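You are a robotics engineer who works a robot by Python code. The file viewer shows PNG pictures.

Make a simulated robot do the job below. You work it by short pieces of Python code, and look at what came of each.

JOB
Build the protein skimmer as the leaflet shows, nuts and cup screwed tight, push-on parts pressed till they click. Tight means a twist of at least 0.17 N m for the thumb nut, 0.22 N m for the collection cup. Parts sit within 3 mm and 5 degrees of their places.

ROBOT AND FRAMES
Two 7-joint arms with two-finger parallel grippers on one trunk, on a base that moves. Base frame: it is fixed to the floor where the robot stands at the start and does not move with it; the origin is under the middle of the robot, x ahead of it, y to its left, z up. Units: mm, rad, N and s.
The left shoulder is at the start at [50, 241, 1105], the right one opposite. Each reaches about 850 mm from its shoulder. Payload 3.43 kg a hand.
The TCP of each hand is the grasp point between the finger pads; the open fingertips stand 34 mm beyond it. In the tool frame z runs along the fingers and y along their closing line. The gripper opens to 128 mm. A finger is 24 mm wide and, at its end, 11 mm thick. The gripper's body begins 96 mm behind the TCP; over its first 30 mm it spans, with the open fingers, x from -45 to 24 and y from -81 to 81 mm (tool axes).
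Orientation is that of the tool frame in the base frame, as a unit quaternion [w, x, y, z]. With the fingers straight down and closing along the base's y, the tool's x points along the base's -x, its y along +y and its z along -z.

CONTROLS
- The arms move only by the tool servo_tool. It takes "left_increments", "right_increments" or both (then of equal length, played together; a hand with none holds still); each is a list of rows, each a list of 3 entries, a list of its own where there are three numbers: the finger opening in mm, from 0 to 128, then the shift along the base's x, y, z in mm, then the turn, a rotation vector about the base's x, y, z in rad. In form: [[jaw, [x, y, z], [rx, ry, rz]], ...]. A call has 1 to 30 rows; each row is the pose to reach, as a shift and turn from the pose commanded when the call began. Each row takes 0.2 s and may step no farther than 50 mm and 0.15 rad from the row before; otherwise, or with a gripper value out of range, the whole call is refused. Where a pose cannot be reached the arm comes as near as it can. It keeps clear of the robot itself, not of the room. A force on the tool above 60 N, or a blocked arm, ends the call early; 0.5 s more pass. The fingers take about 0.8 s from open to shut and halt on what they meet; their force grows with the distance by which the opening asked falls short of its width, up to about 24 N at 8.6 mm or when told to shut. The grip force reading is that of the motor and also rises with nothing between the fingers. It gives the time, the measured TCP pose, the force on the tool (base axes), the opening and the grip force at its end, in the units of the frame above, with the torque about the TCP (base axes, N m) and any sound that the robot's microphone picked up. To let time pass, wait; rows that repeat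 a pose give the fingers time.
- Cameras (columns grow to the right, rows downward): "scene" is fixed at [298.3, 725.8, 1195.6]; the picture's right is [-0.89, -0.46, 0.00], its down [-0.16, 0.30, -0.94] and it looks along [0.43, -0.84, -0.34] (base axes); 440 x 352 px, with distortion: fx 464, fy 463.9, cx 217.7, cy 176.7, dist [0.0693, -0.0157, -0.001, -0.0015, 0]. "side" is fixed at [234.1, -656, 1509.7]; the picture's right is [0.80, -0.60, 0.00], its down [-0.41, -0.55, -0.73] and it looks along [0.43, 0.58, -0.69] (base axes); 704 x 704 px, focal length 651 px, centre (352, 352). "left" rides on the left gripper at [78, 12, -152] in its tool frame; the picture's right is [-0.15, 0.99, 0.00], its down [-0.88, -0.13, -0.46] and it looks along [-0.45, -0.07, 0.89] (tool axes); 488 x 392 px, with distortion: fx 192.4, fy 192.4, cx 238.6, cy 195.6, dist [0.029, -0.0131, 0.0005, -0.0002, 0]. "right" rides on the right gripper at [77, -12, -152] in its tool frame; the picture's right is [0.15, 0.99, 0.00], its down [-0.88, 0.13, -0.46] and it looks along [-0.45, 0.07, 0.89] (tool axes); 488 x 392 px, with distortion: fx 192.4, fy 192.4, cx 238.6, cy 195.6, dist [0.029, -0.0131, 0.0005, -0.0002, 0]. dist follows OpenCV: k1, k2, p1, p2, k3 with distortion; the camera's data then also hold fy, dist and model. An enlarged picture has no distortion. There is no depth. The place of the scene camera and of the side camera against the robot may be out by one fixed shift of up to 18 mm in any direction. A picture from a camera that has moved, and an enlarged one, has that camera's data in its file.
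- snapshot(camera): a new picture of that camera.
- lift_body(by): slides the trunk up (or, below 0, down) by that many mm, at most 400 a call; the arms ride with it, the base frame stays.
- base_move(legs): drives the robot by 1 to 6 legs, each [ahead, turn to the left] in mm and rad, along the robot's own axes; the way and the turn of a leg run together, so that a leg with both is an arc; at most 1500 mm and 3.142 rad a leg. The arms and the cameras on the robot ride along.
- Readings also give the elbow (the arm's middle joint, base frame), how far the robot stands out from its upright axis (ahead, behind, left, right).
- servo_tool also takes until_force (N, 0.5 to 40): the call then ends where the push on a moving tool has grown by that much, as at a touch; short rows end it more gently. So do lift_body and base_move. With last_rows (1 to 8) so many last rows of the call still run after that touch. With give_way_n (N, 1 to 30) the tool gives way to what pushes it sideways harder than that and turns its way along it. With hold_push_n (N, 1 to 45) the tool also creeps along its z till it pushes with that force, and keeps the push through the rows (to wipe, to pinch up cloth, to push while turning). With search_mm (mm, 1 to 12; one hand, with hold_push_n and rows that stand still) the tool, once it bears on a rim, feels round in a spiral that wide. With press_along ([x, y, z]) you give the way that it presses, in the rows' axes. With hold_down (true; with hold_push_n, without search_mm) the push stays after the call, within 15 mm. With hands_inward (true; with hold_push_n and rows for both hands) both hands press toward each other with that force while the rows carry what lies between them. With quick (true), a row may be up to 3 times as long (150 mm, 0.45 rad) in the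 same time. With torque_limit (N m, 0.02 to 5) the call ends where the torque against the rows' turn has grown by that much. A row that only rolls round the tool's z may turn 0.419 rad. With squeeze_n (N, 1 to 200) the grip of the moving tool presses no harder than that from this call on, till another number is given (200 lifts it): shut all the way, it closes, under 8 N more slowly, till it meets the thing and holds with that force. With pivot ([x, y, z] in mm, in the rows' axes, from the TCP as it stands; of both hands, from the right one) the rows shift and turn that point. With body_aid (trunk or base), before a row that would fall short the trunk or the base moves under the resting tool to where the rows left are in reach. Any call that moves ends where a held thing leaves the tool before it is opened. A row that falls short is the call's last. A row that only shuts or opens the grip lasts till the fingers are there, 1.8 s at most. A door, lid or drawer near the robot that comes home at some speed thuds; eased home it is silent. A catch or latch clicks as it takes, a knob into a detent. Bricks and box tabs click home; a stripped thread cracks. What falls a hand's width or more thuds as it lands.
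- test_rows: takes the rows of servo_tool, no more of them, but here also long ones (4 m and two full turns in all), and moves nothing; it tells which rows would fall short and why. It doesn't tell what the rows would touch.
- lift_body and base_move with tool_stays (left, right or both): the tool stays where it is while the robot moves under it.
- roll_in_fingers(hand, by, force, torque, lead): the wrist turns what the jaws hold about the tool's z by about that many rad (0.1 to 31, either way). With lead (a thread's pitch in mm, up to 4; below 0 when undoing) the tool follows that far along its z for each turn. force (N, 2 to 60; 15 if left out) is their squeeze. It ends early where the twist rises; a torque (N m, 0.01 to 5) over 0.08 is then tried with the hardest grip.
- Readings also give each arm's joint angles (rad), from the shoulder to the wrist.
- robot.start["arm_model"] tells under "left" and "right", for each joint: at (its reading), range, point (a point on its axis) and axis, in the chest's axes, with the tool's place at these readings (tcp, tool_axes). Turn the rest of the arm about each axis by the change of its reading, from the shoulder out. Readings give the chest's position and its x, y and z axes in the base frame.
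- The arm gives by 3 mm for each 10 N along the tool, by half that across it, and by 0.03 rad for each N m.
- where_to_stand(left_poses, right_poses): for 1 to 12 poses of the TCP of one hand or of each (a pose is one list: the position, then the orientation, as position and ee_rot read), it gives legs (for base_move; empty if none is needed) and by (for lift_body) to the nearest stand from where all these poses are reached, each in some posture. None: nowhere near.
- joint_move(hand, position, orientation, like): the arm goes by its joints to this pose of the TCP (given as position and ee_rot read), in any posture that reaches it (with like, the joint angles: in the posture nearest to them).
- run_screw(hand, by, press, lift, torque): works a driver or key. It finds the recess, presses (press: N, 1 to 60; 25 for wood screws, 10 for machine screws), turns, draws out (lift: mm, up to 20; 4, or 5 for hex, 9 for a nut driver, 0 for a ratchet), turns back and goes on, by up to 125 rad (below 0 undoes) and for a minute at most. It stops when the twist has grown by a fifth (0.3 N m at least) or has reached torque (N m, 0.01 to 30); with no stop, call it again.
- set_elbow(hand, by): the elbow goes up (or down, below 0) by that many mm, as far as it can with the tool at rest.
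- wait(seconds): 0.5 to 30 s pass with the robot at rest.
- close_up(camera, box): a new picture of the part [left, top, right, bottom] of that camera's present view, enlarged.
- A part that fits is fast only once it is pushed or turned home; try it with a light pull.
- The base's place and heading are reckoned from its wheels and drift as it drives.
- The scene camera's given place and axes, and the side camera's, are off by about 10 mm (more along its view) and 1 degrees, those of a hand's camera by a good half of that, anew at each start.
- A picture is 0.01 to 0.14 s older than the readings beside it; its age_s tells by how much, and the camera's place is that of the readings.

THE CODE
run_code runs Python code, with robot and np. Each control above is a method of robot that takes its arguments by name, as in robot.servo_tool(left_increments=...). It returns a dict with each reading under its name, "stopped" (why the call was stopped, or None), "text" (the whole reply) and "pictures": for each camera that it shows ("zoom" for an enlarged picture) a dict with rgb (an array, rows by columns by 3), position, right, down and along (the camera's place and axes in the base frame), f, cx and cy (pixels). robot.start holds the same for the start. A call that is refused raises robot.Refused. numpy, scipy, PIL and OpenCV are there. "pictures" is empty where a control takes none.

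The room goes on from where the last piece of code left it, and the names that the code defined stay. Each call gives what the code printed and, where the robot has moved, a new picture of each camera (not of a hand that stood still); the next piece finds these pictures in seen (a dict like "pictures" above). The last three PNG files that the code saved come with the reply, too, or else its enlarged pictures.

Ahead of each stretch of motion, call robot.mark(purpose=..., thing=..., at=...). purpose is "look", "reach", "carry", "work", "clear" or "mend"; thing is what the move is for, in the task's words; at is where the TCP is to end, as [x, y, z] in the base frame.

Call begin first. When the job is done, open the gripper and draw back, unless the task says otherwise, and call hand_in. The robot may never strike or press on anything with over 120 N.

Request:
begin()

```text
The code runs in /workdir/runs/start0.
t: 0.0
left_position: [470.5, 114.9, 1035.8]
left_ee_rot: [0.0, 0.001, 1.0, -0.001]
left_ft_force: [0.8, 0.1, -0.1]
left_wrist_torque: [0.01, 0.01, -0.01]
left_finger_gap: 127.9
left_finger_force: 0.0
left_joint angles: [1.806, 0.457, -1.367, 1.517, -1.367, 1.885, -2.028]
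left_elbow: [328.7, 361.6, 1175.4]
right_position: [319.2, -190.0, 1086.6]
right_ee_rot: [0.0, 0.0, 1.0, 0.001]
right_ft_force: [-0.5, 0.0, -0.4]
right_wrist_torque: [0.01, 0.01, 0.01]
right_finger_gap: 128.2
right_finger_force: 0.1
right_joint angles: [-0.316, 2.436, 0.874, 2.054, -0.689, 1.475, -2.176]
right_elbow: [138.5, -428.3, 1333.2]
trunk travel left (down, up): [-276.0, 125.0]
robot x, y, heading: [1.0, -2.2, 0.001]
stands out: [516.0, 280.0, 427.0, 502.0]
chest position: [-0.3, 1.0, 1105.4]
chest axes: [[1.0, 0.0, 0.0], [0.0, 1.0, 0.0], [0.0, 0.0, 1.0]]
at 0 s; pictures: scene, right, left, side
```

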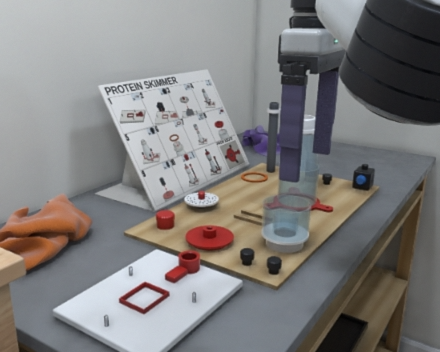

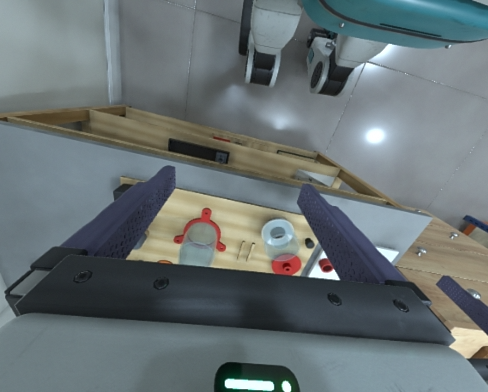

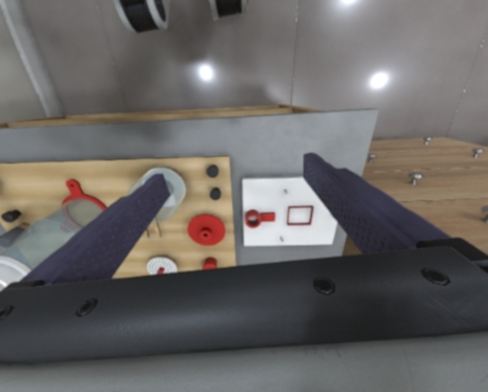

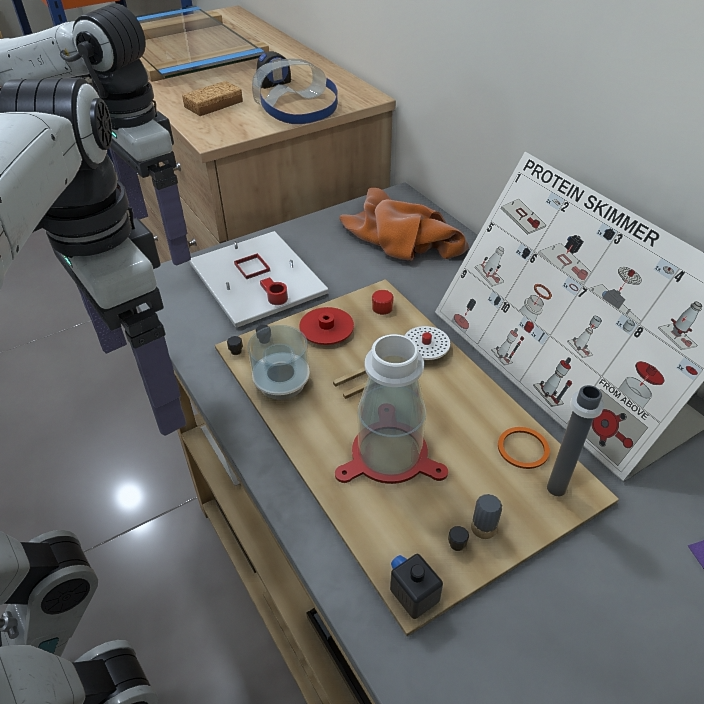

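```python
from PIL import Image
import os
print(robot.start.keys())
print(robot.start['arm_model'])
def sv(p,name):
    Image.fromarray(p['rgb'].astype('uint8')).save(name)
r=robot.close_up(camera='side',box=[430,140,704,480])
z=r['pictures']['zoom'];print({k:(v if k!='rgb' else v.shape) for k,v in z.items()})
sv(z,'a.png')
r=robot.close_up(camera='scene',box=[90,60,260,215])
z=r['pictures']['zoom'];print({k:(v if k!='rgb' else v.shape) for k,v in z.items()})
sv(z,'b.png')
for c in robot.start['pictures']:
    print(c,{k:(v if k!='rgb' else v.shape) for k,v in robot.start['pictures'][c].items()})
```

```text
dict_keys(['stopped', 'text', 't', 'left_position', 'left_ee_rot', 'left_ft_force', 'left_wrist_torque', 'left_finger_gap', 'left_finger_force', 'left_joint angles', 'left_elbow', 'right_position', 'right_ee_rot', 'right_ft_force', 'right_wrist_torque', 'right_finger_gap', 'right_finger_force', 'right_joint angles', 'right_elbow', 'trunk travel left (down, up)', 'robot x, y, heading', 'stands out', 'chest position', 'chest axes', 'pictures', 'arm_model'])
{'left': {'at': [1.80659, 0.4578, -1.36694, 1.51704, -1.36607, 1.88461, -2.02737], 'range': [[-1.15192, 2.96706], [-0.40143, 2.56563], [-2.56563, 2.56563], [0.03491, 2.51327], [-2.86234, 2.86234], [-2.00713, 2.00713], [-3.00197, 3.00197]], 'point': [[50.0, 176.8, 0.0], [50.0, 241.2, 0.0], [131.1, 282.3, 19.5], [327.8, 360.6, 70.9], [385.2, 288.5, 104.4], [470.8, 114.4, 167.4], [470.8, 114.3, 112.4]], 'axis': [[0.0, -1.0, 0.0], [-0.2336, 0.0, 0.9723], [-0.8722, -0.442, -0.2096], [0.3158, -0.1815, -0.9313], [-0.4199, 0.8534, -0.3088], [0.8973, 0.4414, -0.0002], [0.0001, 0.0001, 1.0]], 'slides': [False, False, False, False, False, False, False], 'tcp': [470.8, 114.3, -68.6], 'tool_axes': [[-1.0, -0.0006, 0.0001], [-0.0006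, 1.0, -0.0001], [-0.0001, -0.0001, -1.0]]}, 'right': {'at': [-0.31521, 2.43631, 0.87458, 2.05425, -0.68923, 1.47428, -2.17573], 'range': [[-1.15192, 2.96706], [-0.40143, 2.56563], [-2.56563, 2.56563], [0.03491, 2.51327], [-2.86234, 2.86234], [-2.00713, 2.00713], [-3.00197, 3.00197]], 'point': [[50.0, -176.7, 0.0], [50.0, -241.1, 0.0], [72.0, -301.4, 67.3], [138.5, -430.4, 229.9], [204.2, -357.9, 236.2], [319.8, -190.9, 217.1], [319.8, -190.8, 162.1]], 'axis': [[0.0, -1.0, 0.0], [-0.9507, 0.0, 0.3101], [0.2361, -0.6483, 0.7239], [-0.6005, 0.4883, 0.6332], [0.5667, 0.8186, -0.0939], [-0.8222, 0.5692, 0.0002], [0.0013, 0.0021, -1.0]], 'slides': [False, False, False, False, False, False, False], 'tcp': [320.1, -190.4, -18.9], 'tool_axes': [[-1.0, 0.0007, -0.0013], [0.0007, 1.0, 0.0021], [0.0013, 0.0021, -1.0]]}}
{'position': array([ 234.1, -656. , 1509.7]), 'right': array([ 0.8029, -0.5961,  0.    ]), 'down': array([-0.4099, -0.5522, -0.726 ]), 'along': array([ 0.4328,  0.5829, -0.6877]), 'f': 1348.5, 'cx': -24.8, 'cy': 439.0, 'age_s': 0.039, 'rgb': (704, 704, 3)}
{'position': array([ 298.3,  725.8, 1195.6]), 'right': array([-0.8892, -0.4575,  0.    ]), 'down': array([-0.1559,  0.3031, -0.9401]), 'along': array([ 0.4301, -0.836 , -0.3408]), 'f': 1054.0, 'cx': 315.9, 'cy': 263.6, 'age_s': 0.031, 'rgb': (351, 440, 3)}
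scene {'position': array([ 298.3,  725.8, 1195.6]), 'right': array([-0.8892, -0.4575,  0.    ]), 'down': array([-0.1559,  0.3031, -0.9401]), 'along': array([ 0.4301, -0.836 , -0.3408]), 'f': 464.0, 'cx': 217.7, 'cy': 176.7, 'fy': 463.9, 'dist': array([ 0.0693, -0.0157, -0.001 , -0.0015,  0.    ]), 'model': 'radial', 'age_s': 0.031, 'rgb': (352, 440, 3)}
right {'position': array([ 243.1, -201. , 1238.8]), 'right': array([-0.1468,  0.9891,  0.0031]), 'down': array([0.8799, 0.1291, 0.4571]), 'along': array([ 0.4518,  0.0698, -0.8894]), 'f': 192.4, 'cx': 238.6, 'cy': 195.6, 'fy': 192.4, 'dist': array([ 0.029 , -0.0131,  0.0005, -0.0002,  0.    ]), 'model': 'radial', 'age_s': 0.05, 'rgb': (392, 488, 3)}
left {'position': array([ 393.7,  125.8, 1188.1]), 'right': array([ 0.1452,  0.9894, -0.0015]), 'down': array([ 0.8808, -0.1285,  0.4556]), 'along': array([ 0.4507, -0.0676, -0.8902]), 'f': 192.4, 'cx': 238.6, 'cy': 195.6, 'fy': 192.4, 'dist': array([ 0.029 , -0.0131,  0.0005, -0.0002,  0.    ]), 'model': 'radial', 'age_s': 0.048, 'rgb': (392, 488, 3)}
side {'position': array([ 234.1, -656. , 1509.7]), 'right': array([ 0.8029, -0.5961,  0.    ]), 'down': array([-0.4099, -0.5522, -0.726 ]), 'along': array([ 0.4328,  0.5829, -0.6877]), 'f': 651.3, 'cx': 352.0, 'cy': 352.0, 'age_s': 0.039, 'rgb': (704, 704, 3)}
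at 0 s; pictures: a.png, b.png
```

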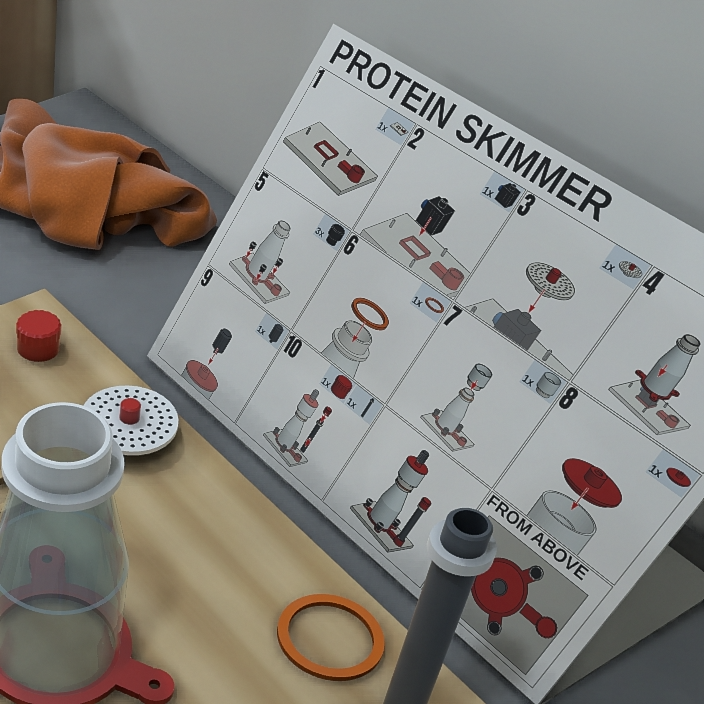

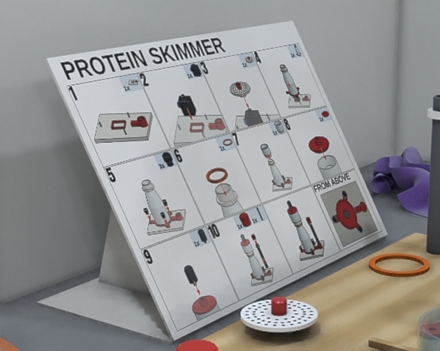

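```python
def cu(cam,box,name=None):
    z=robot.close_up(camera=cam,box=box)['pictures']['zoom']
    if name: sv(z,name)
    return z
cu('side',[490,170,610,290],'a.png')
cu('side',[584,230,704,350],'b.png')
cu('side',[455,220,575,340],'c.png')
```

```text
at 0 s; pictures: a.png, b.png, c.png
```

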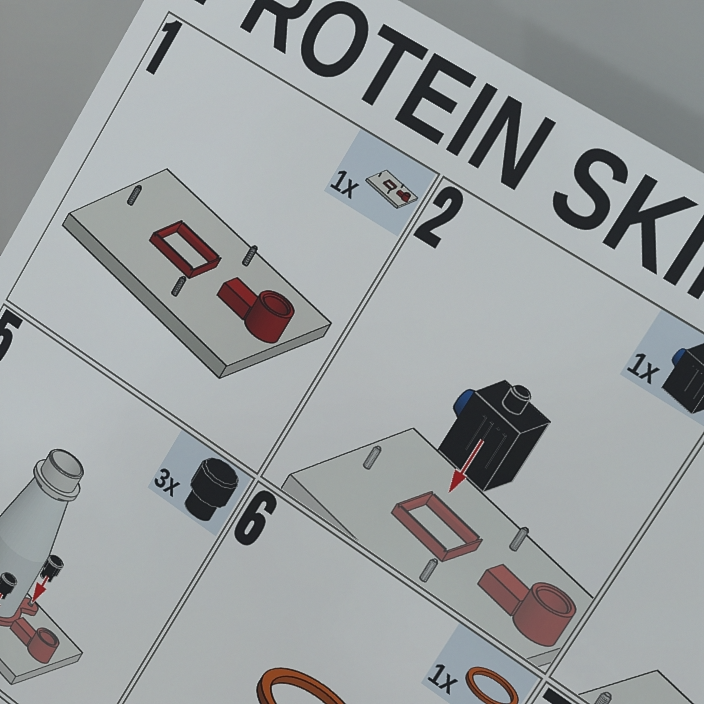

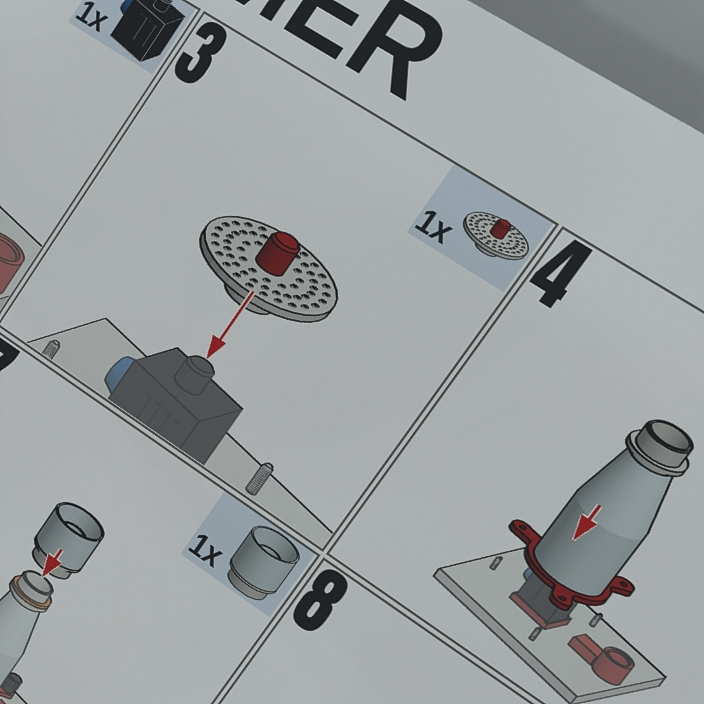

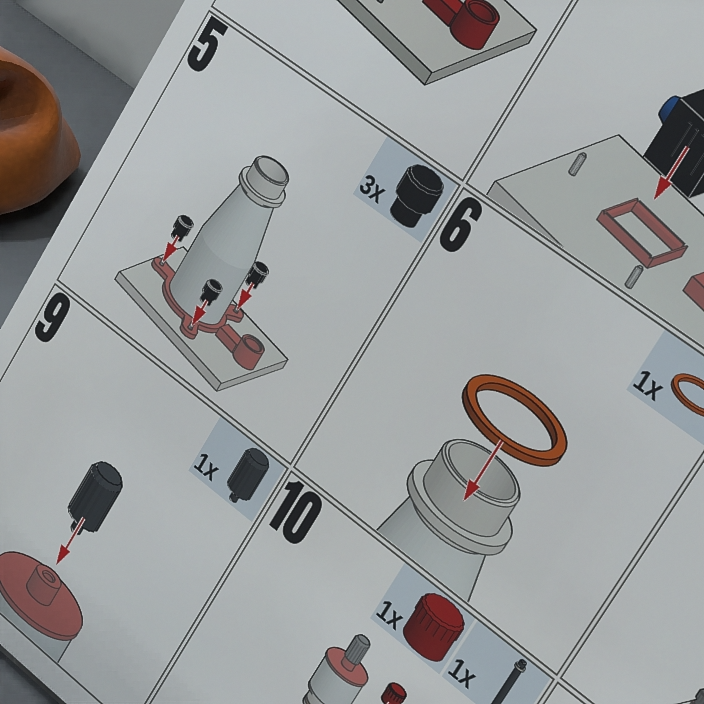

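```python
cu('side',[440,280,560,400],'a.png')
cu('side',[520,300,640,420],'b.png')
cu('side',[580,340,700,460],'c.png')
```

```text
at 0 s; pictures: a.png, b.png, c.png
```

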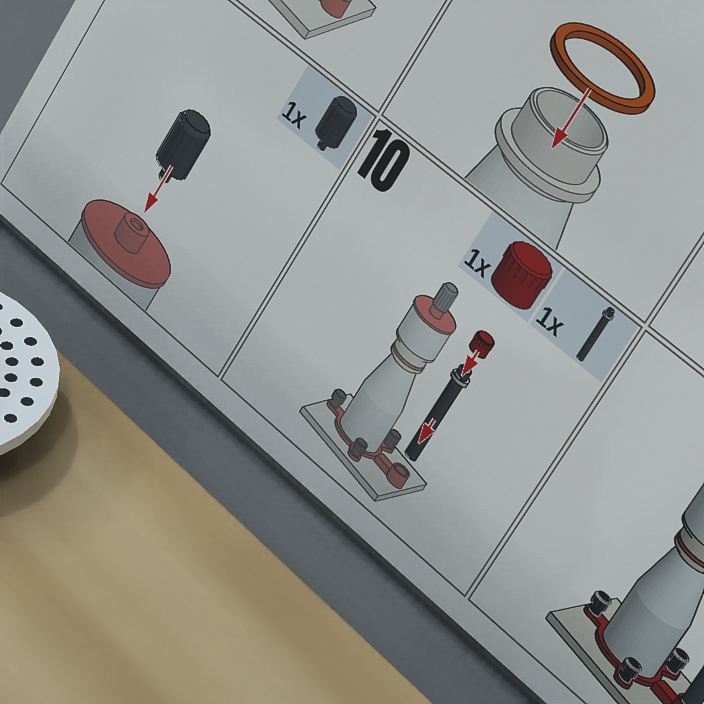

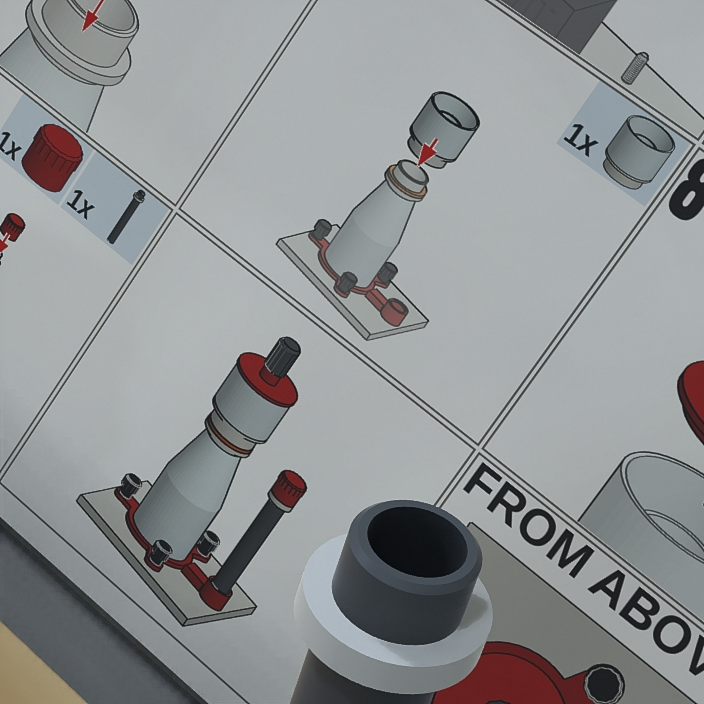

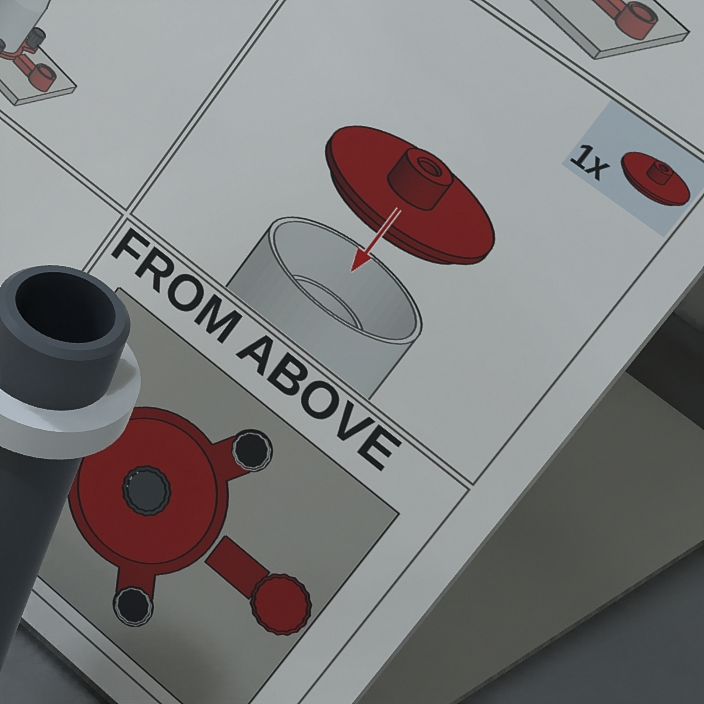

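```python
Z={}
Z['s_base']=cu('side',[180,205,335,360],'a.png')
Z['s_pump']=cu('side',[385,485,525,625],'b.png')
Z['s_body']=cu('side',[305,325,475,495],'c.png')
```

```text
at 0 s; pictures: a.png, b.png, c.png
```

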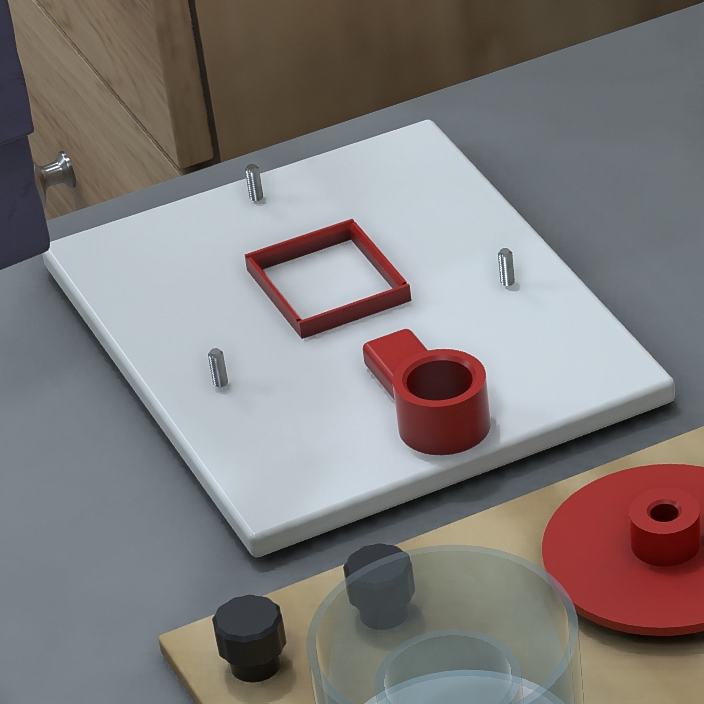

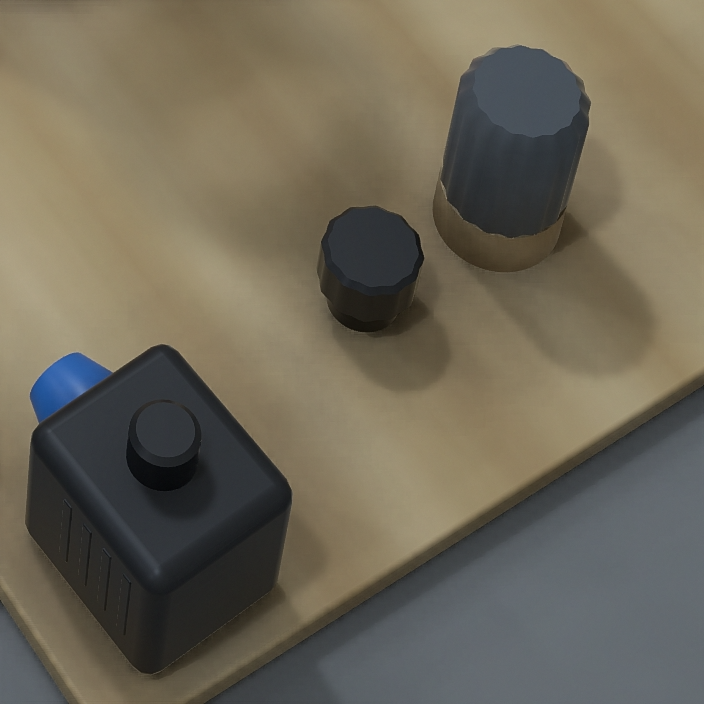

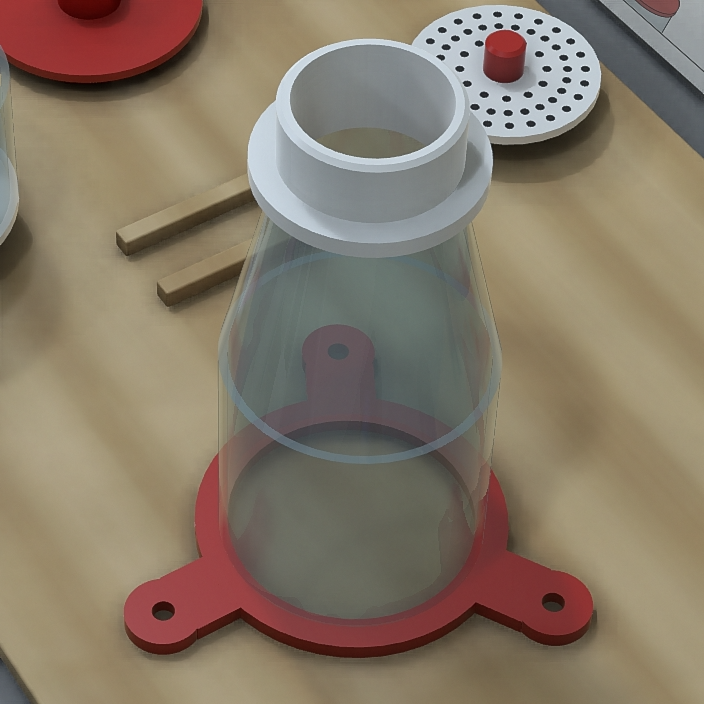

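```python
Z['s_cup']=cu('side',[215,285,375,445],'a.png')
Z['s_plate']=cu('side',[335,270,455,390],'b.png')
Z['s_pipe']=cu('side',[485,375,615,505],'c.png')
```

```text
at 0 s; pictures: a.png, b.png, c.png
```

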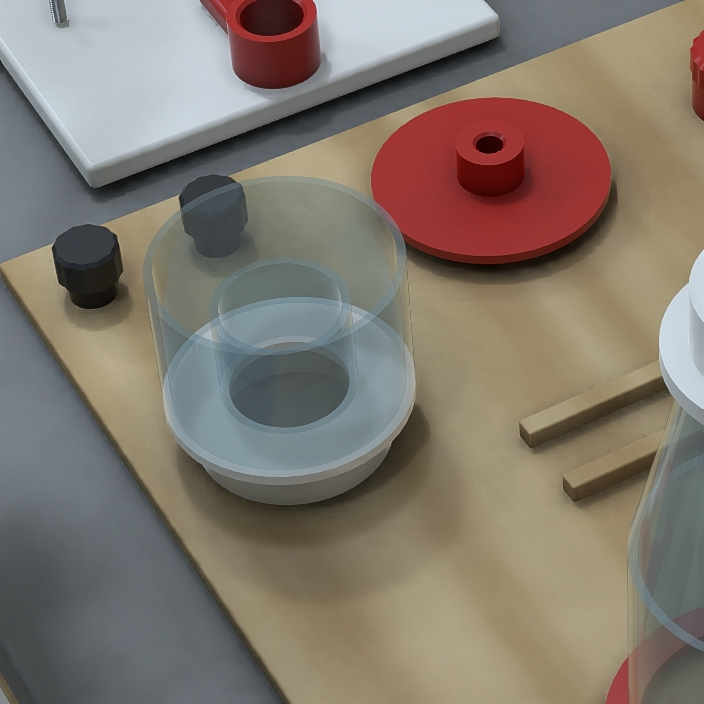

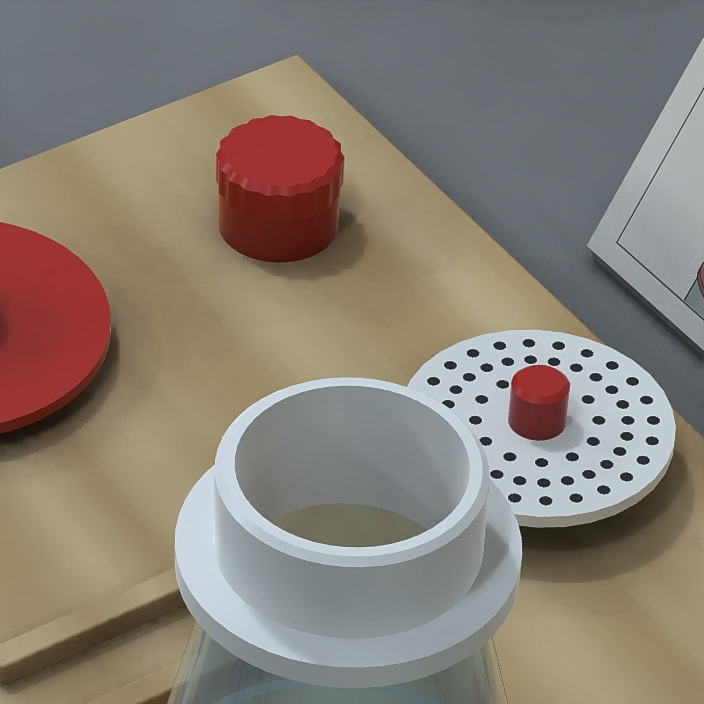

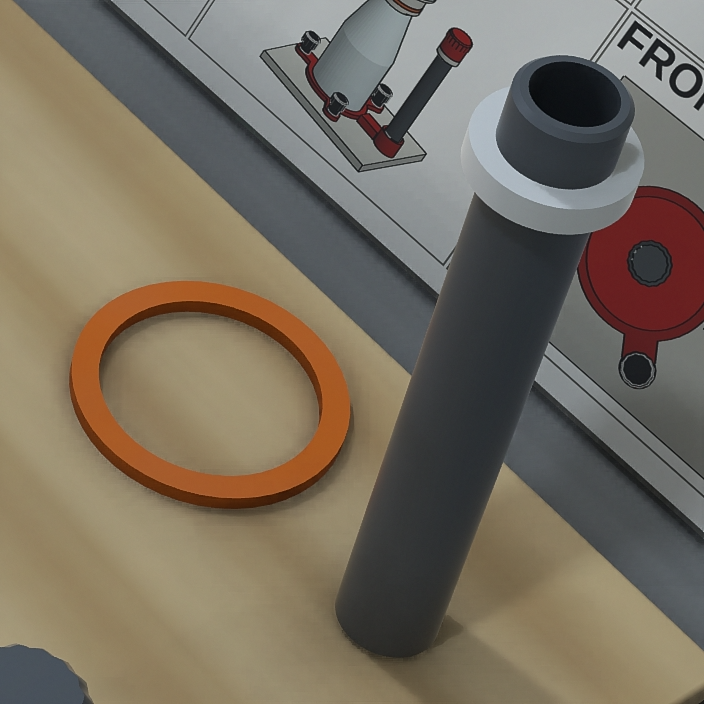

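```python
Z['c_base']=cu('scene',[85,236,230,352],'a.png')
Z['c_cup']=cu('scene',[180,170,325,286],'b.png')
Z['c_pump']=cu('scene',[300,145,390,217],'c.png')
```

```text
at 0 s; pictures: a.png, b.png, c.png
```

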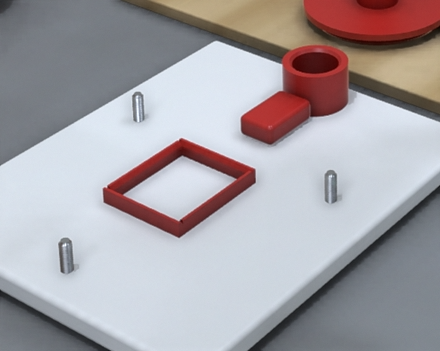

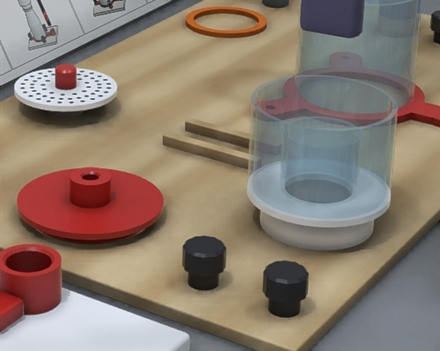

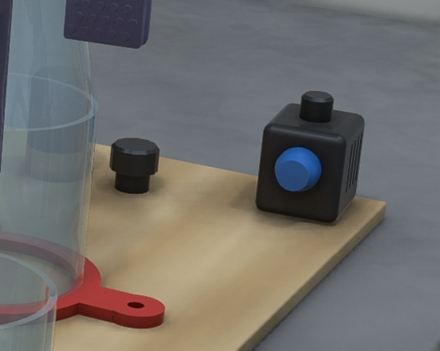

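```python
Z['l_base']=cu('left',[235,165,345,253],'a.png')
Z['l_cup']=cu('left',[130,150,260,285],'b.png')
Z['r_cup']=cu('right',[225,205,335,293],'c.png')
for k in ['l_base','l_cup','r_cup']: print({a:(v if a!='rgb' else v.shape) for a,v in Z[k].items()})
```

```text
{'position': array([ 393.7,  125.8, 1188.1]), 'right': array([ 0.1452,  0.9894, -0.0015]), 'down': array([ 0.8808, -0.1285,  0.4556]), 'along': array([ 0.4507, -0.0676, -0.8902]), 'f': 858.3, 'cx': 16.4, 'cy': 136.3, 'age_s': 0.048, 'rgb': (392, 488, 3)}
{'position': array([ 393.7,  125.8, 1188.1]), 'right': array([ 0.1452,  0.9894, -0.0015]), 'down': array([ 0.8808, -0.1285,  0.4556]), 'along': array([ 0.4507, -0.0676, -0.8902]), 'f': 560.8, 'cx': 369.7, 'cy': 132.7, 'age_s': 0.048, 'rgb': (392, 488, 3)}
{'position': array([ 243.1, -201. , 1238.8]), 'right': array([-0.1468,  0.9891,  0.0031]), 'down': array([0.8799, 0.1291, 0.4571]), 'along': array([ 0.4518,  0.0698, -0.8894]), 'f': 857.9, 'cx': 60.6, 'cy': -40.6, 'age_s': 0.05, 'rgb': (392, 488, 3)}
at 0 s; pictures: a.png, b.png, c.png
```

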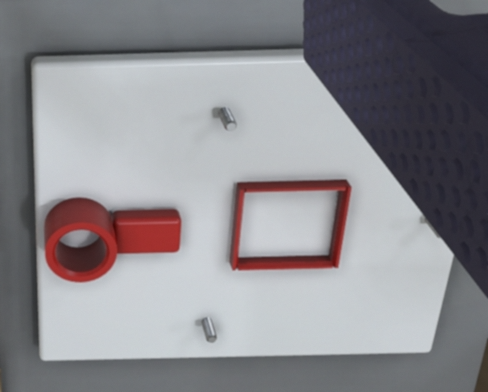

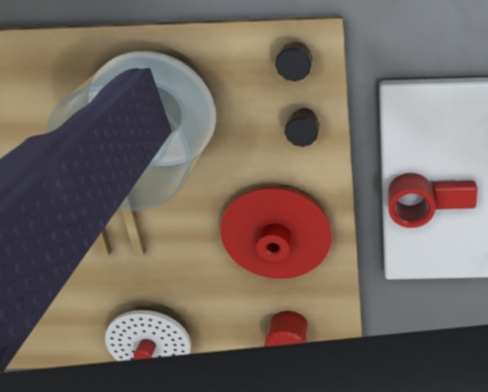

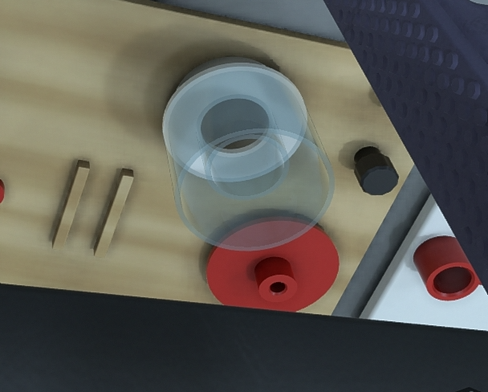

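```python
import cv2
from scipy.spatial.transform import Rotation as Rot
from scipy.optimize import least_squares
np.set_printoptions(precision=2,suppress=True,linewidth=160)
def ray(p,u,v):
    if 'dist' in p and p.get('dist') is not None:
        K=np.array([[p['f'],0,p['cx']],[0,p.get('fy',p['f']),p['cy']],[0,0,1]])
        x,y=cv2.undistortPoints(np.array([[[u,v]]],float),K,np.array(p['dist'],float))[0,0]
    else:
        x=(u-p['cx'])/p['f'];y=(v-p['cy'])/p['f']
    d=x*np.array(p['right'])+y*np.array(p['down'])+np.array(p['along'])
    return np.array(p['position'],float),d/np.linalg.norm(d)
def tri(obs):
    A=np.zeros((3,3));b=np.zeros(3);rs=[]
    for p,u,v in obs:
        if isinstance(p,str):p=Z[p]
        o,d=ray(p,u,v);M=np.eye(3)-np.outer(d,d);A+=M;b+=M@o;rs.append((o,M))
    X=np.linalg.solve(A,b)
    return X,np.array([np.linalg.norm(M@(X-o)) for o,M in rs])
def onz(p,u,v,z):
    if isinstance(p,str):p=Z[p]
    o,d=ray(p,u,v);return o+d*(z-o[2])/d[2]
O={
'studA_top':[('s_base',216,352),('c_base',331,172),('l_base',231,124)],
'studB_top':[('s_base',505,251),('c_base',138,94),('l_base',211,337)],
'studC_top':[('s_base',253,167),('c_base',65,240)],
'sock':[('s_base',440,379),('c_base',315,61),('l_base',80,250),('r_cup',453,280)],
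'lid':[('s_base',664,511),('c_cup',90,176),('l_cup',273,247),('r_cup',278,287)],
'nut1':[('s_base',248,617),('c_cup',286,270),('l_cup',293,63)],
'nut2':[('s_base',379,565),('c_cup',204,245),('l_cup',301,131),('r_cup',379,181)],
'nut3':[('s_pump',371,247),('c_pump',135,144)],
'pumptop':[('s_pump',163,429),('c_pump',318,95)],
'plate':[('s_plate',541,381),('c_cup',66,67)],
}
for k,v in O.items(): print(k,*tri(v))
Z['r_body']=cu('right',[150,195,260,283],'a.png')
Z['r_pump']=cu('right',[100,195,190,267],'b.png')
Z['l_body']=cu('left',[0,165,130,269],'c.png')
```

```text
studA_top [602.55 210.8  800.37] [8.33 4.77 6.96]
studB_top [730.69 195.83 803.63] [7.69 6.88 7.99]
studC_top [679.63 320.55 803.06] [2.89 2.89]
sock [658.41 131.04 813.27] [ 6.56  9.89 10.78  6.36]
lid [681.05  14.72 813.37] [ 8.37 14.24 13.4   6.7 ]
nut1 [530.93  60.42 804.17] [12.96 10.11 12.51]
nut2 [584.2   57.01 807.64] [ 9.02 12.47 13.49  7.08]
nut3 [ 574.7  -396.56  802.49] [14.78 14.78]
pumptop [ 489.22 -414.21  836.7 ] [15.47 15.47]
plate [ 778.27 -113.76  815.95] [9.6 9.6]
at 0 s; pictures: a.png, b.png, c.png
```

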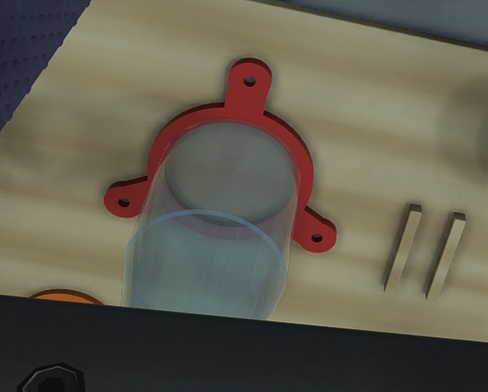

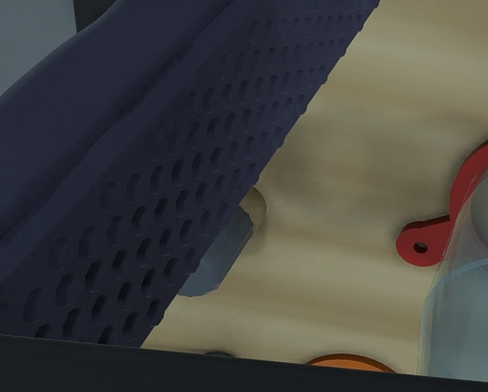

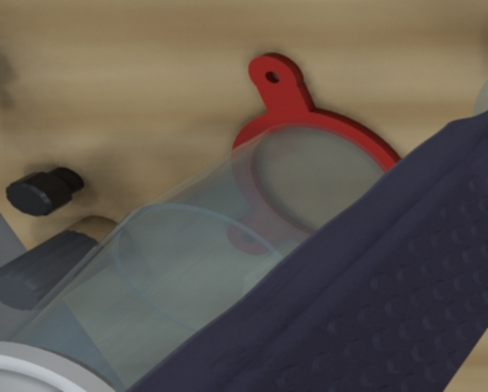

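```python
Z['s_fr']=cu('side',[80,310,210,440],'a.png')
Z['s_fl']=cu('side',[95,160,215,280],'b.png')
Z['c_fl']=cu('scene',[250,110,350,190],'c.png')
R0={k:robot.start[k] for k in robot.start if k not in('pictures','arm_model','text')}
print(R0)
```

```text
{'stopped': None, 't': 0.0, 'left_position': [470.5, 114.9, 1035.8], 'left_ee_rot': [0.0, 0.001, 1.0, -0.001], 'left_ft_force': [0.8, 0.1, -0.1], 'left_wrist_torque': [0.01, 0.01, -0.01], 'left_finger_gap': 127.9, 'left_finger_force': 0.0, 'left_joint angles': [1.806, 0.457, -1.367, 1.517, -1.367, 1.885, -2.028], 'left_elbow': [328.7, 361.6, 1175.4], 'right_position': [319.2, -190.0, 1086.6], 'right_ee_rot': [0.0, 0.0, 1.0, 0.001], 'right_ft_force': [-0.5, 0.0, -0.4], 'right_wrist_torque': [0.01, 0.01, 0.01], 'right_finger_gap': 128.2, 'right_finger_force': 0.1, 'right_joint angles': [-0.316, 2.436, 0.874, 2.054, -0.689, 1.475, -2.176], 'right_elbow': [138.5, -428.3, 1333.2], 'trunk travel left (down, up)': [-276.0, 125.0], 'robot x, y, heading': [1.0, -2.2, 0.001], 'stands out': [516.0, 280.0, 427.0, 502.0], 'chest position': [-0.3, 1.0, 1105.4], 'chest axes': [[1.0, 0.0, 0.0], [0.0, 1.0, 0.0], [0.0, 0.0, 1.0]]}
at 0 s; pictures: a.png, b.png, c.png
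```

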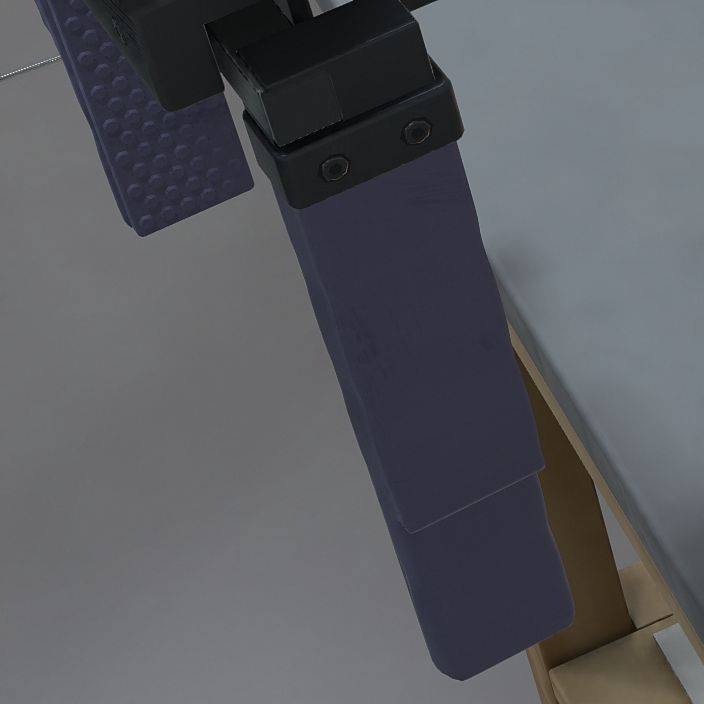

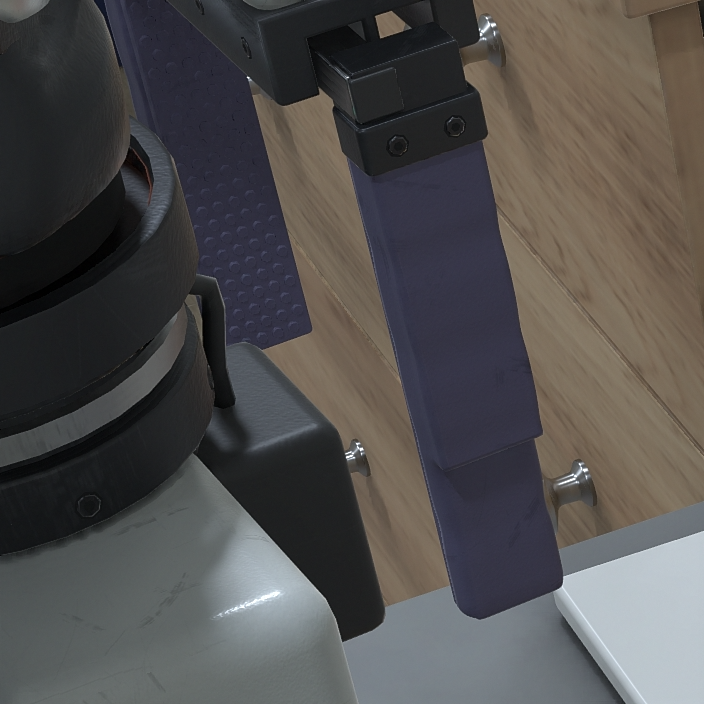

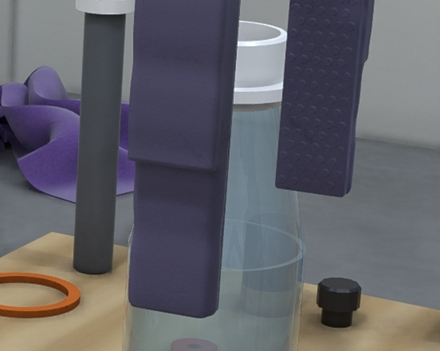

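```python
Z['l_f1']=cu('left',[115,150,196,215])
Z['l_f2']=cu('left',[280,135,361,200])
Z['r_f1']=cu('right',[120,150,201,215])
Z['r_f2']=cu('right',[275,165,356,230])
def mosaic(ks,name,cols=2,scale=1):
    ims=[(Z[k]['rgb'] if isinstance(k,str) else k) for k in ks]
    h=max(i.shape[0] for i in ims);w=max(i.shape[1] for i in ims)
    rows=(len(ims)+cols-1)//cols
    M=np.zeros((rows*h,cols*w,3),'uint8')
    for n,i in enumerate(ims):
        M[n//cols*h:n//cols*h+i.shape[0],n%cols*w:n%cols*w+i.shape[1]]=i
    if scale!=1:M=cv2.resize(M,None,fx=scale,fy=scale,interpolation=cv2.INTER_CUBIC)
    Image.fromarray(M).save(name)
mosaic(['l_f1','l_f2','r_f1','r_f2'],'a.png')
Z['r_lf']=cu('right',[407,250,488,315],'b.png')
```

```text
at 0 s; pictures: a.png, b.png
```

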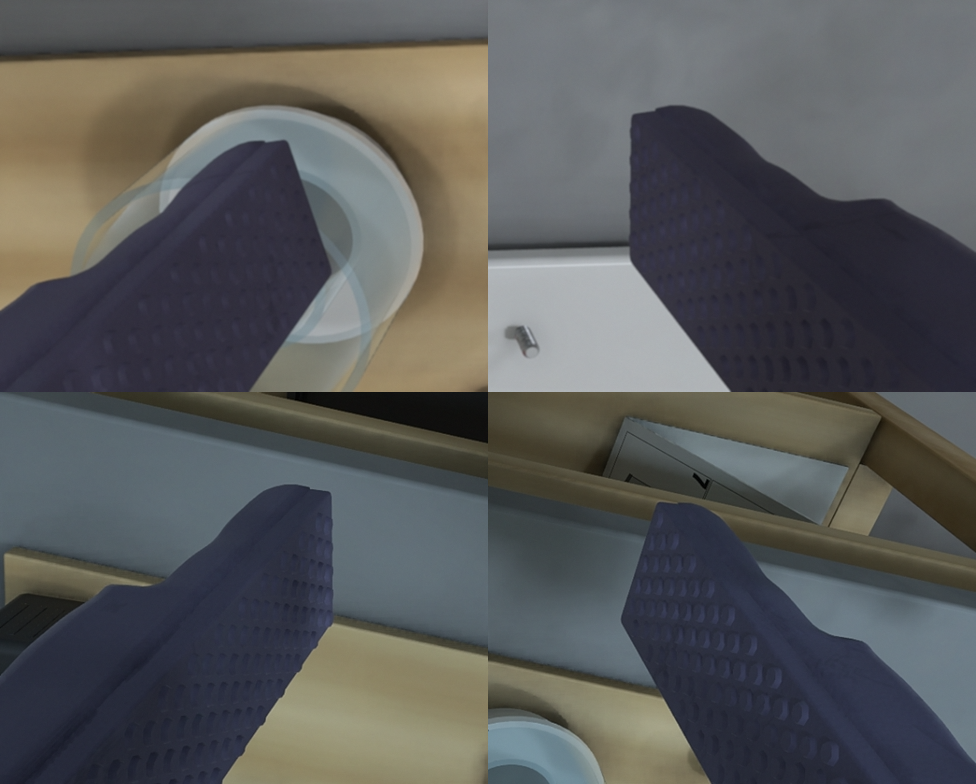

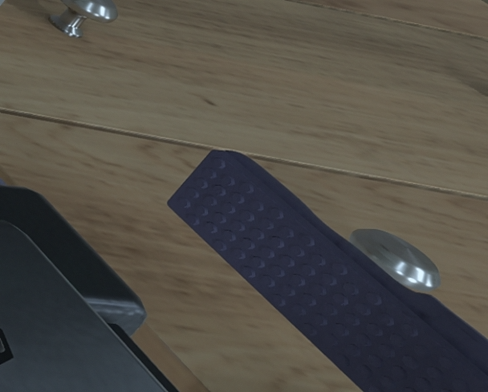

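```python
def Rq(q): return Rot.from_quat([q[1],q[2],q[3],q[0]]).as_matrix()
def qR(R):
    x,y,z,w=Rot.from_matrix(R).as_quat();return [w,x,y,z]
CAMN={'s':'side','c':'scene','l':'left','r':'right'}
CAL={k:np.zeros(6) for k in 'sclr'}
for k in Z: Z[k]['cam']=k[0]
def pose(p,cal=None):
    cal=CAL if cal is None else cal
    R=np.stack([p['right'],p['down'],p['along']],1).astype(float)
    U,_,Vt=np.linalg.svd(R);R=U@Vt
    c=cal[p['cam']]
    return np.array(p['position'],float)+R@c[:3], R@Rot.from_rotvec(c[3:]).as_matrix()
def proj(p,X,cal=None):
    if isinstance(p,str):p=Z[p]
    o,R=pose(p,cal);Y=(np.atleast_2d(X)-o)@R
    x=Y[:,0]/Y[:,2];y=Y[:,1]/Y[:,2]
    if p.get('dist') is not None:
        k1,k2,p1,p2,k3=p['dist'];r2=x*x+y*y;d=1+k1*r2+k2*r2*r2
        x,y=x*d+2*p1*x*y+p2*(r2+2*x*x),y*d+p1*(r2+2*y*y)+2*p2*x*y
    r=np.stack([p['f']*x+p['cx'],p.get('fy',p['f'])*y+p['cy']],1)
    return r[0] if np.ndim(X)==1 else r
def ray(p,u,v):
    if isinstance(p,str):p=Z[p]
    if p.get('dist') is not None:
        K=np.array([[p['f'],0,p['cx']],[0,p.get('fy',p['f']),p['cy']],[0,0,1]])
        x,y=cv2.undistortPoints(np.array([[[u,v]]],float),K,np.array(p['dist'],float))[0,0]
    else:
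        x=(u-p['cx'])/p['f'];y=(v-p['cy'])/p['f']
    o,R=pose(p);d=R@np.array([x,y,1.])
    return o,d/np.linalg.norm(d)
def toolpt(st,h,P): return np.array(st[h+'_position'])+Rq(st[h+'_ee_rot'])@np.array(P,float)
for k,h in [('l_f1','left'),('l_f2','left'),('r_f1','right'),('r_f2','right'),('r_lf','left'),('s_fr','right'),('s_fl','left'),('c_fl','left')]:
    print(k,[(x,y,proj(k,toolpt(R0,h,[x,y,34])).round().tolist()) for x in(12,-12) for y in (-64,64,-75,75) if abs(y)==64 or k[0] in 'sc'])
```

```text
l_f1 [(12, -64, [367.0, 169.0]), (12, 64, [1120.0, 65.0]), (-12, -64, [405.0, 291.0]), (-12, 64, [1119.0, 197.0])]
l_f2 [(12, -64, [-622.0, 259.0]), (12, 64, [130.0, 155.0]), (-12, -64, [-584.0, 381.0]), (-12, 64, [130.0, 288.0])]
r_f1 [(12, -64, [333.0, 58.0]), (12, 64, [1087.0, 164.0]), (-12, -64, [333.0, 191.0]), (-12, 64, [1048.0, 287.0])]
r_f2 [(12, -64, [-596.0, -32.0]), (12, 64, [157.0, 74.0]), (-12, -64, [-596.0, 101.0]), (-12, 64, [118.0, 196.0])]
r_lf [(12, -64, [-222.0, 85.0]), (12, 64, [187.0, 130.0]), (-12, -64, [-258.0, 143.0]), (-12, 64, [138.0, 185.0])]
s_fr [(12, -64, [373.0, 713.0]), (12, 64, [87.0, 276.0]), (12, -75, [401.0, 756.0]), (12, 75, [66.0, 243.0]), (-12, -64, [508.0, 646.0]), (-12, 64, [211.0, 224.0]), (-12, -75, [537.0, 687.0]), (-12, 75, [189.0, 192.0])]
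s_fl [(12, -64, [434.0, 621.0]), (12, 64, [208.0, 372.0]), (12, -75, [455.0, 644.0]), (12, 75, [190.0, 353.0]), (-12, -64, [531.0, 584.0]), (-12, 64, [301.0, 341.0]), (-12, -75, [553.0, 606.0]), (-12, 75, [282.0, 322.0])]
c_fl [(12, -64, [345.0, 154.0]), (12, 64, [230.0, 263.0]), (12, -75, [353.0, 146.0]), (12, 75, [218.0, 274.0]), (-12, -64, [277.0, 145.0]), (-12, 64, [152.0, 251.0]), (-12, -75, [286.0, 138.0]), (-12, 75, [139.0, 262.0])]
at 0 s; pictures: none, as the robot has not moved
```

```python
O.update({
'bh1':[('s_body',163,611),('c_pump',136,305),('r_body',250,81),('l_body',271,77)],
'bh2':[('s_body',553,602),('r_body',123,202),('r_pump',420,248),('c_cup',342,58)],
'bh3':[('s_body',338,351),('r_body',317,238),('c_cup',271,104)],
'fr1':[('s_base',246,255),('c_base',179,223),('l_base',350,183)],
'fr2':[('s_base',353,220),('c_base',103,188),('l_base',338,267)],
'fr3':[('s_base',411,285),('c_base',180,139),('l_base',231,269)],
'fr4':[('s_base',300,323),('c_base',256,169),('l_base',236,184)],
'trayNL':[('s_base',159,636),('l_cup',343,19)],
'rail1':[('s_cup',519,423),('r_cup',133,176),('r_body',465,220)],
'rail2':[('s_cup',572,486),('r_cup',76,167),('r_body',409,211)],
'cuptop':[('s_cup',276,266),('c_cup',323,99),('r_cup',255,189)],
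})
O['nut3']+= [('c_fl',339,285),('l_body',27,200)]
# tool-frame observations: (pic,u,v,state,hand,sx,sy)
TO=[('l_f1',287,141,R0,'left',1,-1),('l_f1',331,268,R0,'left',-1,-1),('l_f2',144,115,R0,'left',1,1),('l_f2',142,260,R0,'left',-1,1),
('r_f1',330,100,R0,'right',1,-1),('r_f1',333,230,R0,'right',-1,-1),('r_f2',169,111,R0,'right',1,1),('r_f2',133,228,R0,'right',-1,1),
('r_lf',213,150,R0,'left',1,1),('r_lf',167,203,R0,'left',-1,1),
('s_fr',141,237,R0,'right',1,1),('s_fr',255,188,R0,'right',-1,1),('s_fl',312,331,R0,'left',-1,1),
('c_fl',345,196,R0,'left',1,-1),('c_fl',276,187,R0,'left',-1,-1)]
FM=np.array([12,0,34.])
def BA(O,TO,verbose=True):
    global CAL,FM
    names=list(O);X0=np.array([tri(O[n])[0] for n in names])
    def unpack(x): return {c:x[6*i:6*i+6]*np.array([1,1,1,.001,.001,.001]) for i,c in enumerate('sclr')},x[24:27],x[27:].reshape(-1,3)
    def res(x,show=False):
        cal,fm,X=unpack(x);r=[]
        for n,P in zip(names,X):
            e=[proj(p,P,cal)-[u,v] for p,u,v in O[n]]
            if show: print(n,P.round(1),np.round(e,1).tolist())
            r+=list(np.ravel(e)/1.5)
        for p,u,v,st,h,sx,sy in TO:
            e=proj(p,toolpt(st,h,[sx*fm[0],sy*(st[h+'_finger_gap']/2+fm[1]),fm[2]]),cal)-[u,v]
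            if show: print(p,e.round(1))
            r+=list(e/3)
        for c in 'sclr':
            s=1 if c in 'sc' else .6
            r+=list(cal[c]/(s*np.array([12,12,20,.015,.015,.015])))
        r+=list((fm-[12,0,34])/[1,1,1])
        return np.array(r)
    x0=np.concatenate([np.concatenate([CAL[c]/np.array([1,1,1,.001,.001,.001]) for c in 'sclr']),FM,X0.ravel()])
    s=least_squares(res,x0,loss='soft_l1')
    CAL,FM,X=unpack(s.x)
    if verbose: res(s.x,True)
    for c in CAL: print(c,CAL[c][:3],np.degrees(CAL[c][3:]))
    print(FM,s.cost)
    return dict(zip(names,X))
P=BA(O,TO)
```

```text
studA_top [598.9 201.5 809. ] [[-0.3, -0.3], [-0.2, 0.3], [-0.6, 0.1]]
studB_top [726.4 187.5 809.2] [[0.0, 0.3], [-0.2, -0.5], [0.2, -0.3]]
studC_top [675.1 304.7 808.7] [[0.0, -0.0], [0.0, 0.0]]
sock [655.  123.9 817. ] [[-0.1, -0.3], [0.3, 0.3], [0.2, 0.2], [-0.5, -0.1]]
lid [679.7   9.9 814.6] [[0.1, 0.0], [0.1, -0.0], [0.1, -0.1], [0.1, 0.1]]
nut1 [530.6  56.6 811.4] [[-0.3, -0.1], [0.0, 0.6], [-0.7, 1.0]]
nut2 [582.3  51.8 811.3] [[-0.1, 0.0], [-0.1, 0.2], [-0.3, 0.7], [0.1, -0.2]]
nut3 [ 573.6 -417.5  812.4] [[-0.1, 0.1], [-0.3, 1.1], [-0.0, -1.0], [-0.2, 0.1]]
pumptop [ 487.3 -435.3  848.8] [[-0.1, 0.1], [-0.3, -0.2]]
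plate [ 778.7 -131.1  821.9] [[-0.1, 0.2], [-0.4, -0.5]]
bh1 [ 524.6 -248.2  794.1] [[-0.0, -0.1], [-0.6, -0.3], [-0.2, -0.4], [-0.0, -0.6]]
bh2 [ 629.1 -323.8  794.2] [[1.0, 0.1], [0.9, 0.3], [0.8, -0.5], [2.5, -0.8]]
bh3 [ 641.3 -196.7  795.7] [[-0.1, -0.5], [-1.0, 0.1], [0.2, 0.9]]
fr1 [645.3 261.1 800.9] [[-0.5, 0.3], [0.1, 0.2], [-0.0, 1.2]]
fr2 [694.3 256.  801. ] [[0.3, -1.4], [-0.3, 0.1], [-0.9, -1.8]]
fr3 [688.9 201.4 800.7] [[0.5, 0.3], [0.0, -0.8], [0.8, -0.7]]
fr4 [638.9 206.  801. ] [[-0.1, 1.9], [0.7, -0.2], [2.4, 2.5]]
trayNL [510.9  93.5 785.9] [[0.4, -0.3], [-0.0, -1.2]]
rail1 [ 612.5 -101.   795.9] [[0.1, -0.2], [-0.0, -0.1], [-0.1, -0.2]]
rail2 [ 607.1 -139.4  799.7] [[-0.1, 0.4], [0.6, 0.4], [-0.4, 0.3]]
cuptop [551.1 -49.8 869.1] [[-0.2, -0.6], [1.0, 3.1], [-1.3, 1.0]]
l_f1 [ 0.1 -1.7]
l_f1 [1.2 2.6]
l_f2 [-0.7 -0.2]
l_f2 [-0.5 -0.7]
r_f1 [0.2 1.4]
r_f1 [-1.2 -1. ]
r_f2 [ 1.2 -0.6]
r_f2 [ 0.3 -0.1]
r_lf [ 0.5 -0.6]
r_lf [-0.4  0.2]
s_fr [0.8 0.5]
s_fr [-1. -0.]
s_fl [1.1 0.2]
c_fl [-2.  -0.8]
c_fl [ 0.4 -1.4]
s [ -1.72   4.45 -31.38] [-0.42  0.27  0.66]
c [11.81 -2.53 14.06] [ 0.86 -0.61 -0.86]
l [ 6.25  1.61 20.55] [-0.4  -0.23 -0.26]
r [-0.13 -5.9   2.28] [ 0.16 -0.29  0.56]
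[11.53  0.51 33.91] 18.713800222465792
at 0 s; pictures: none, as the robot has not moved
```

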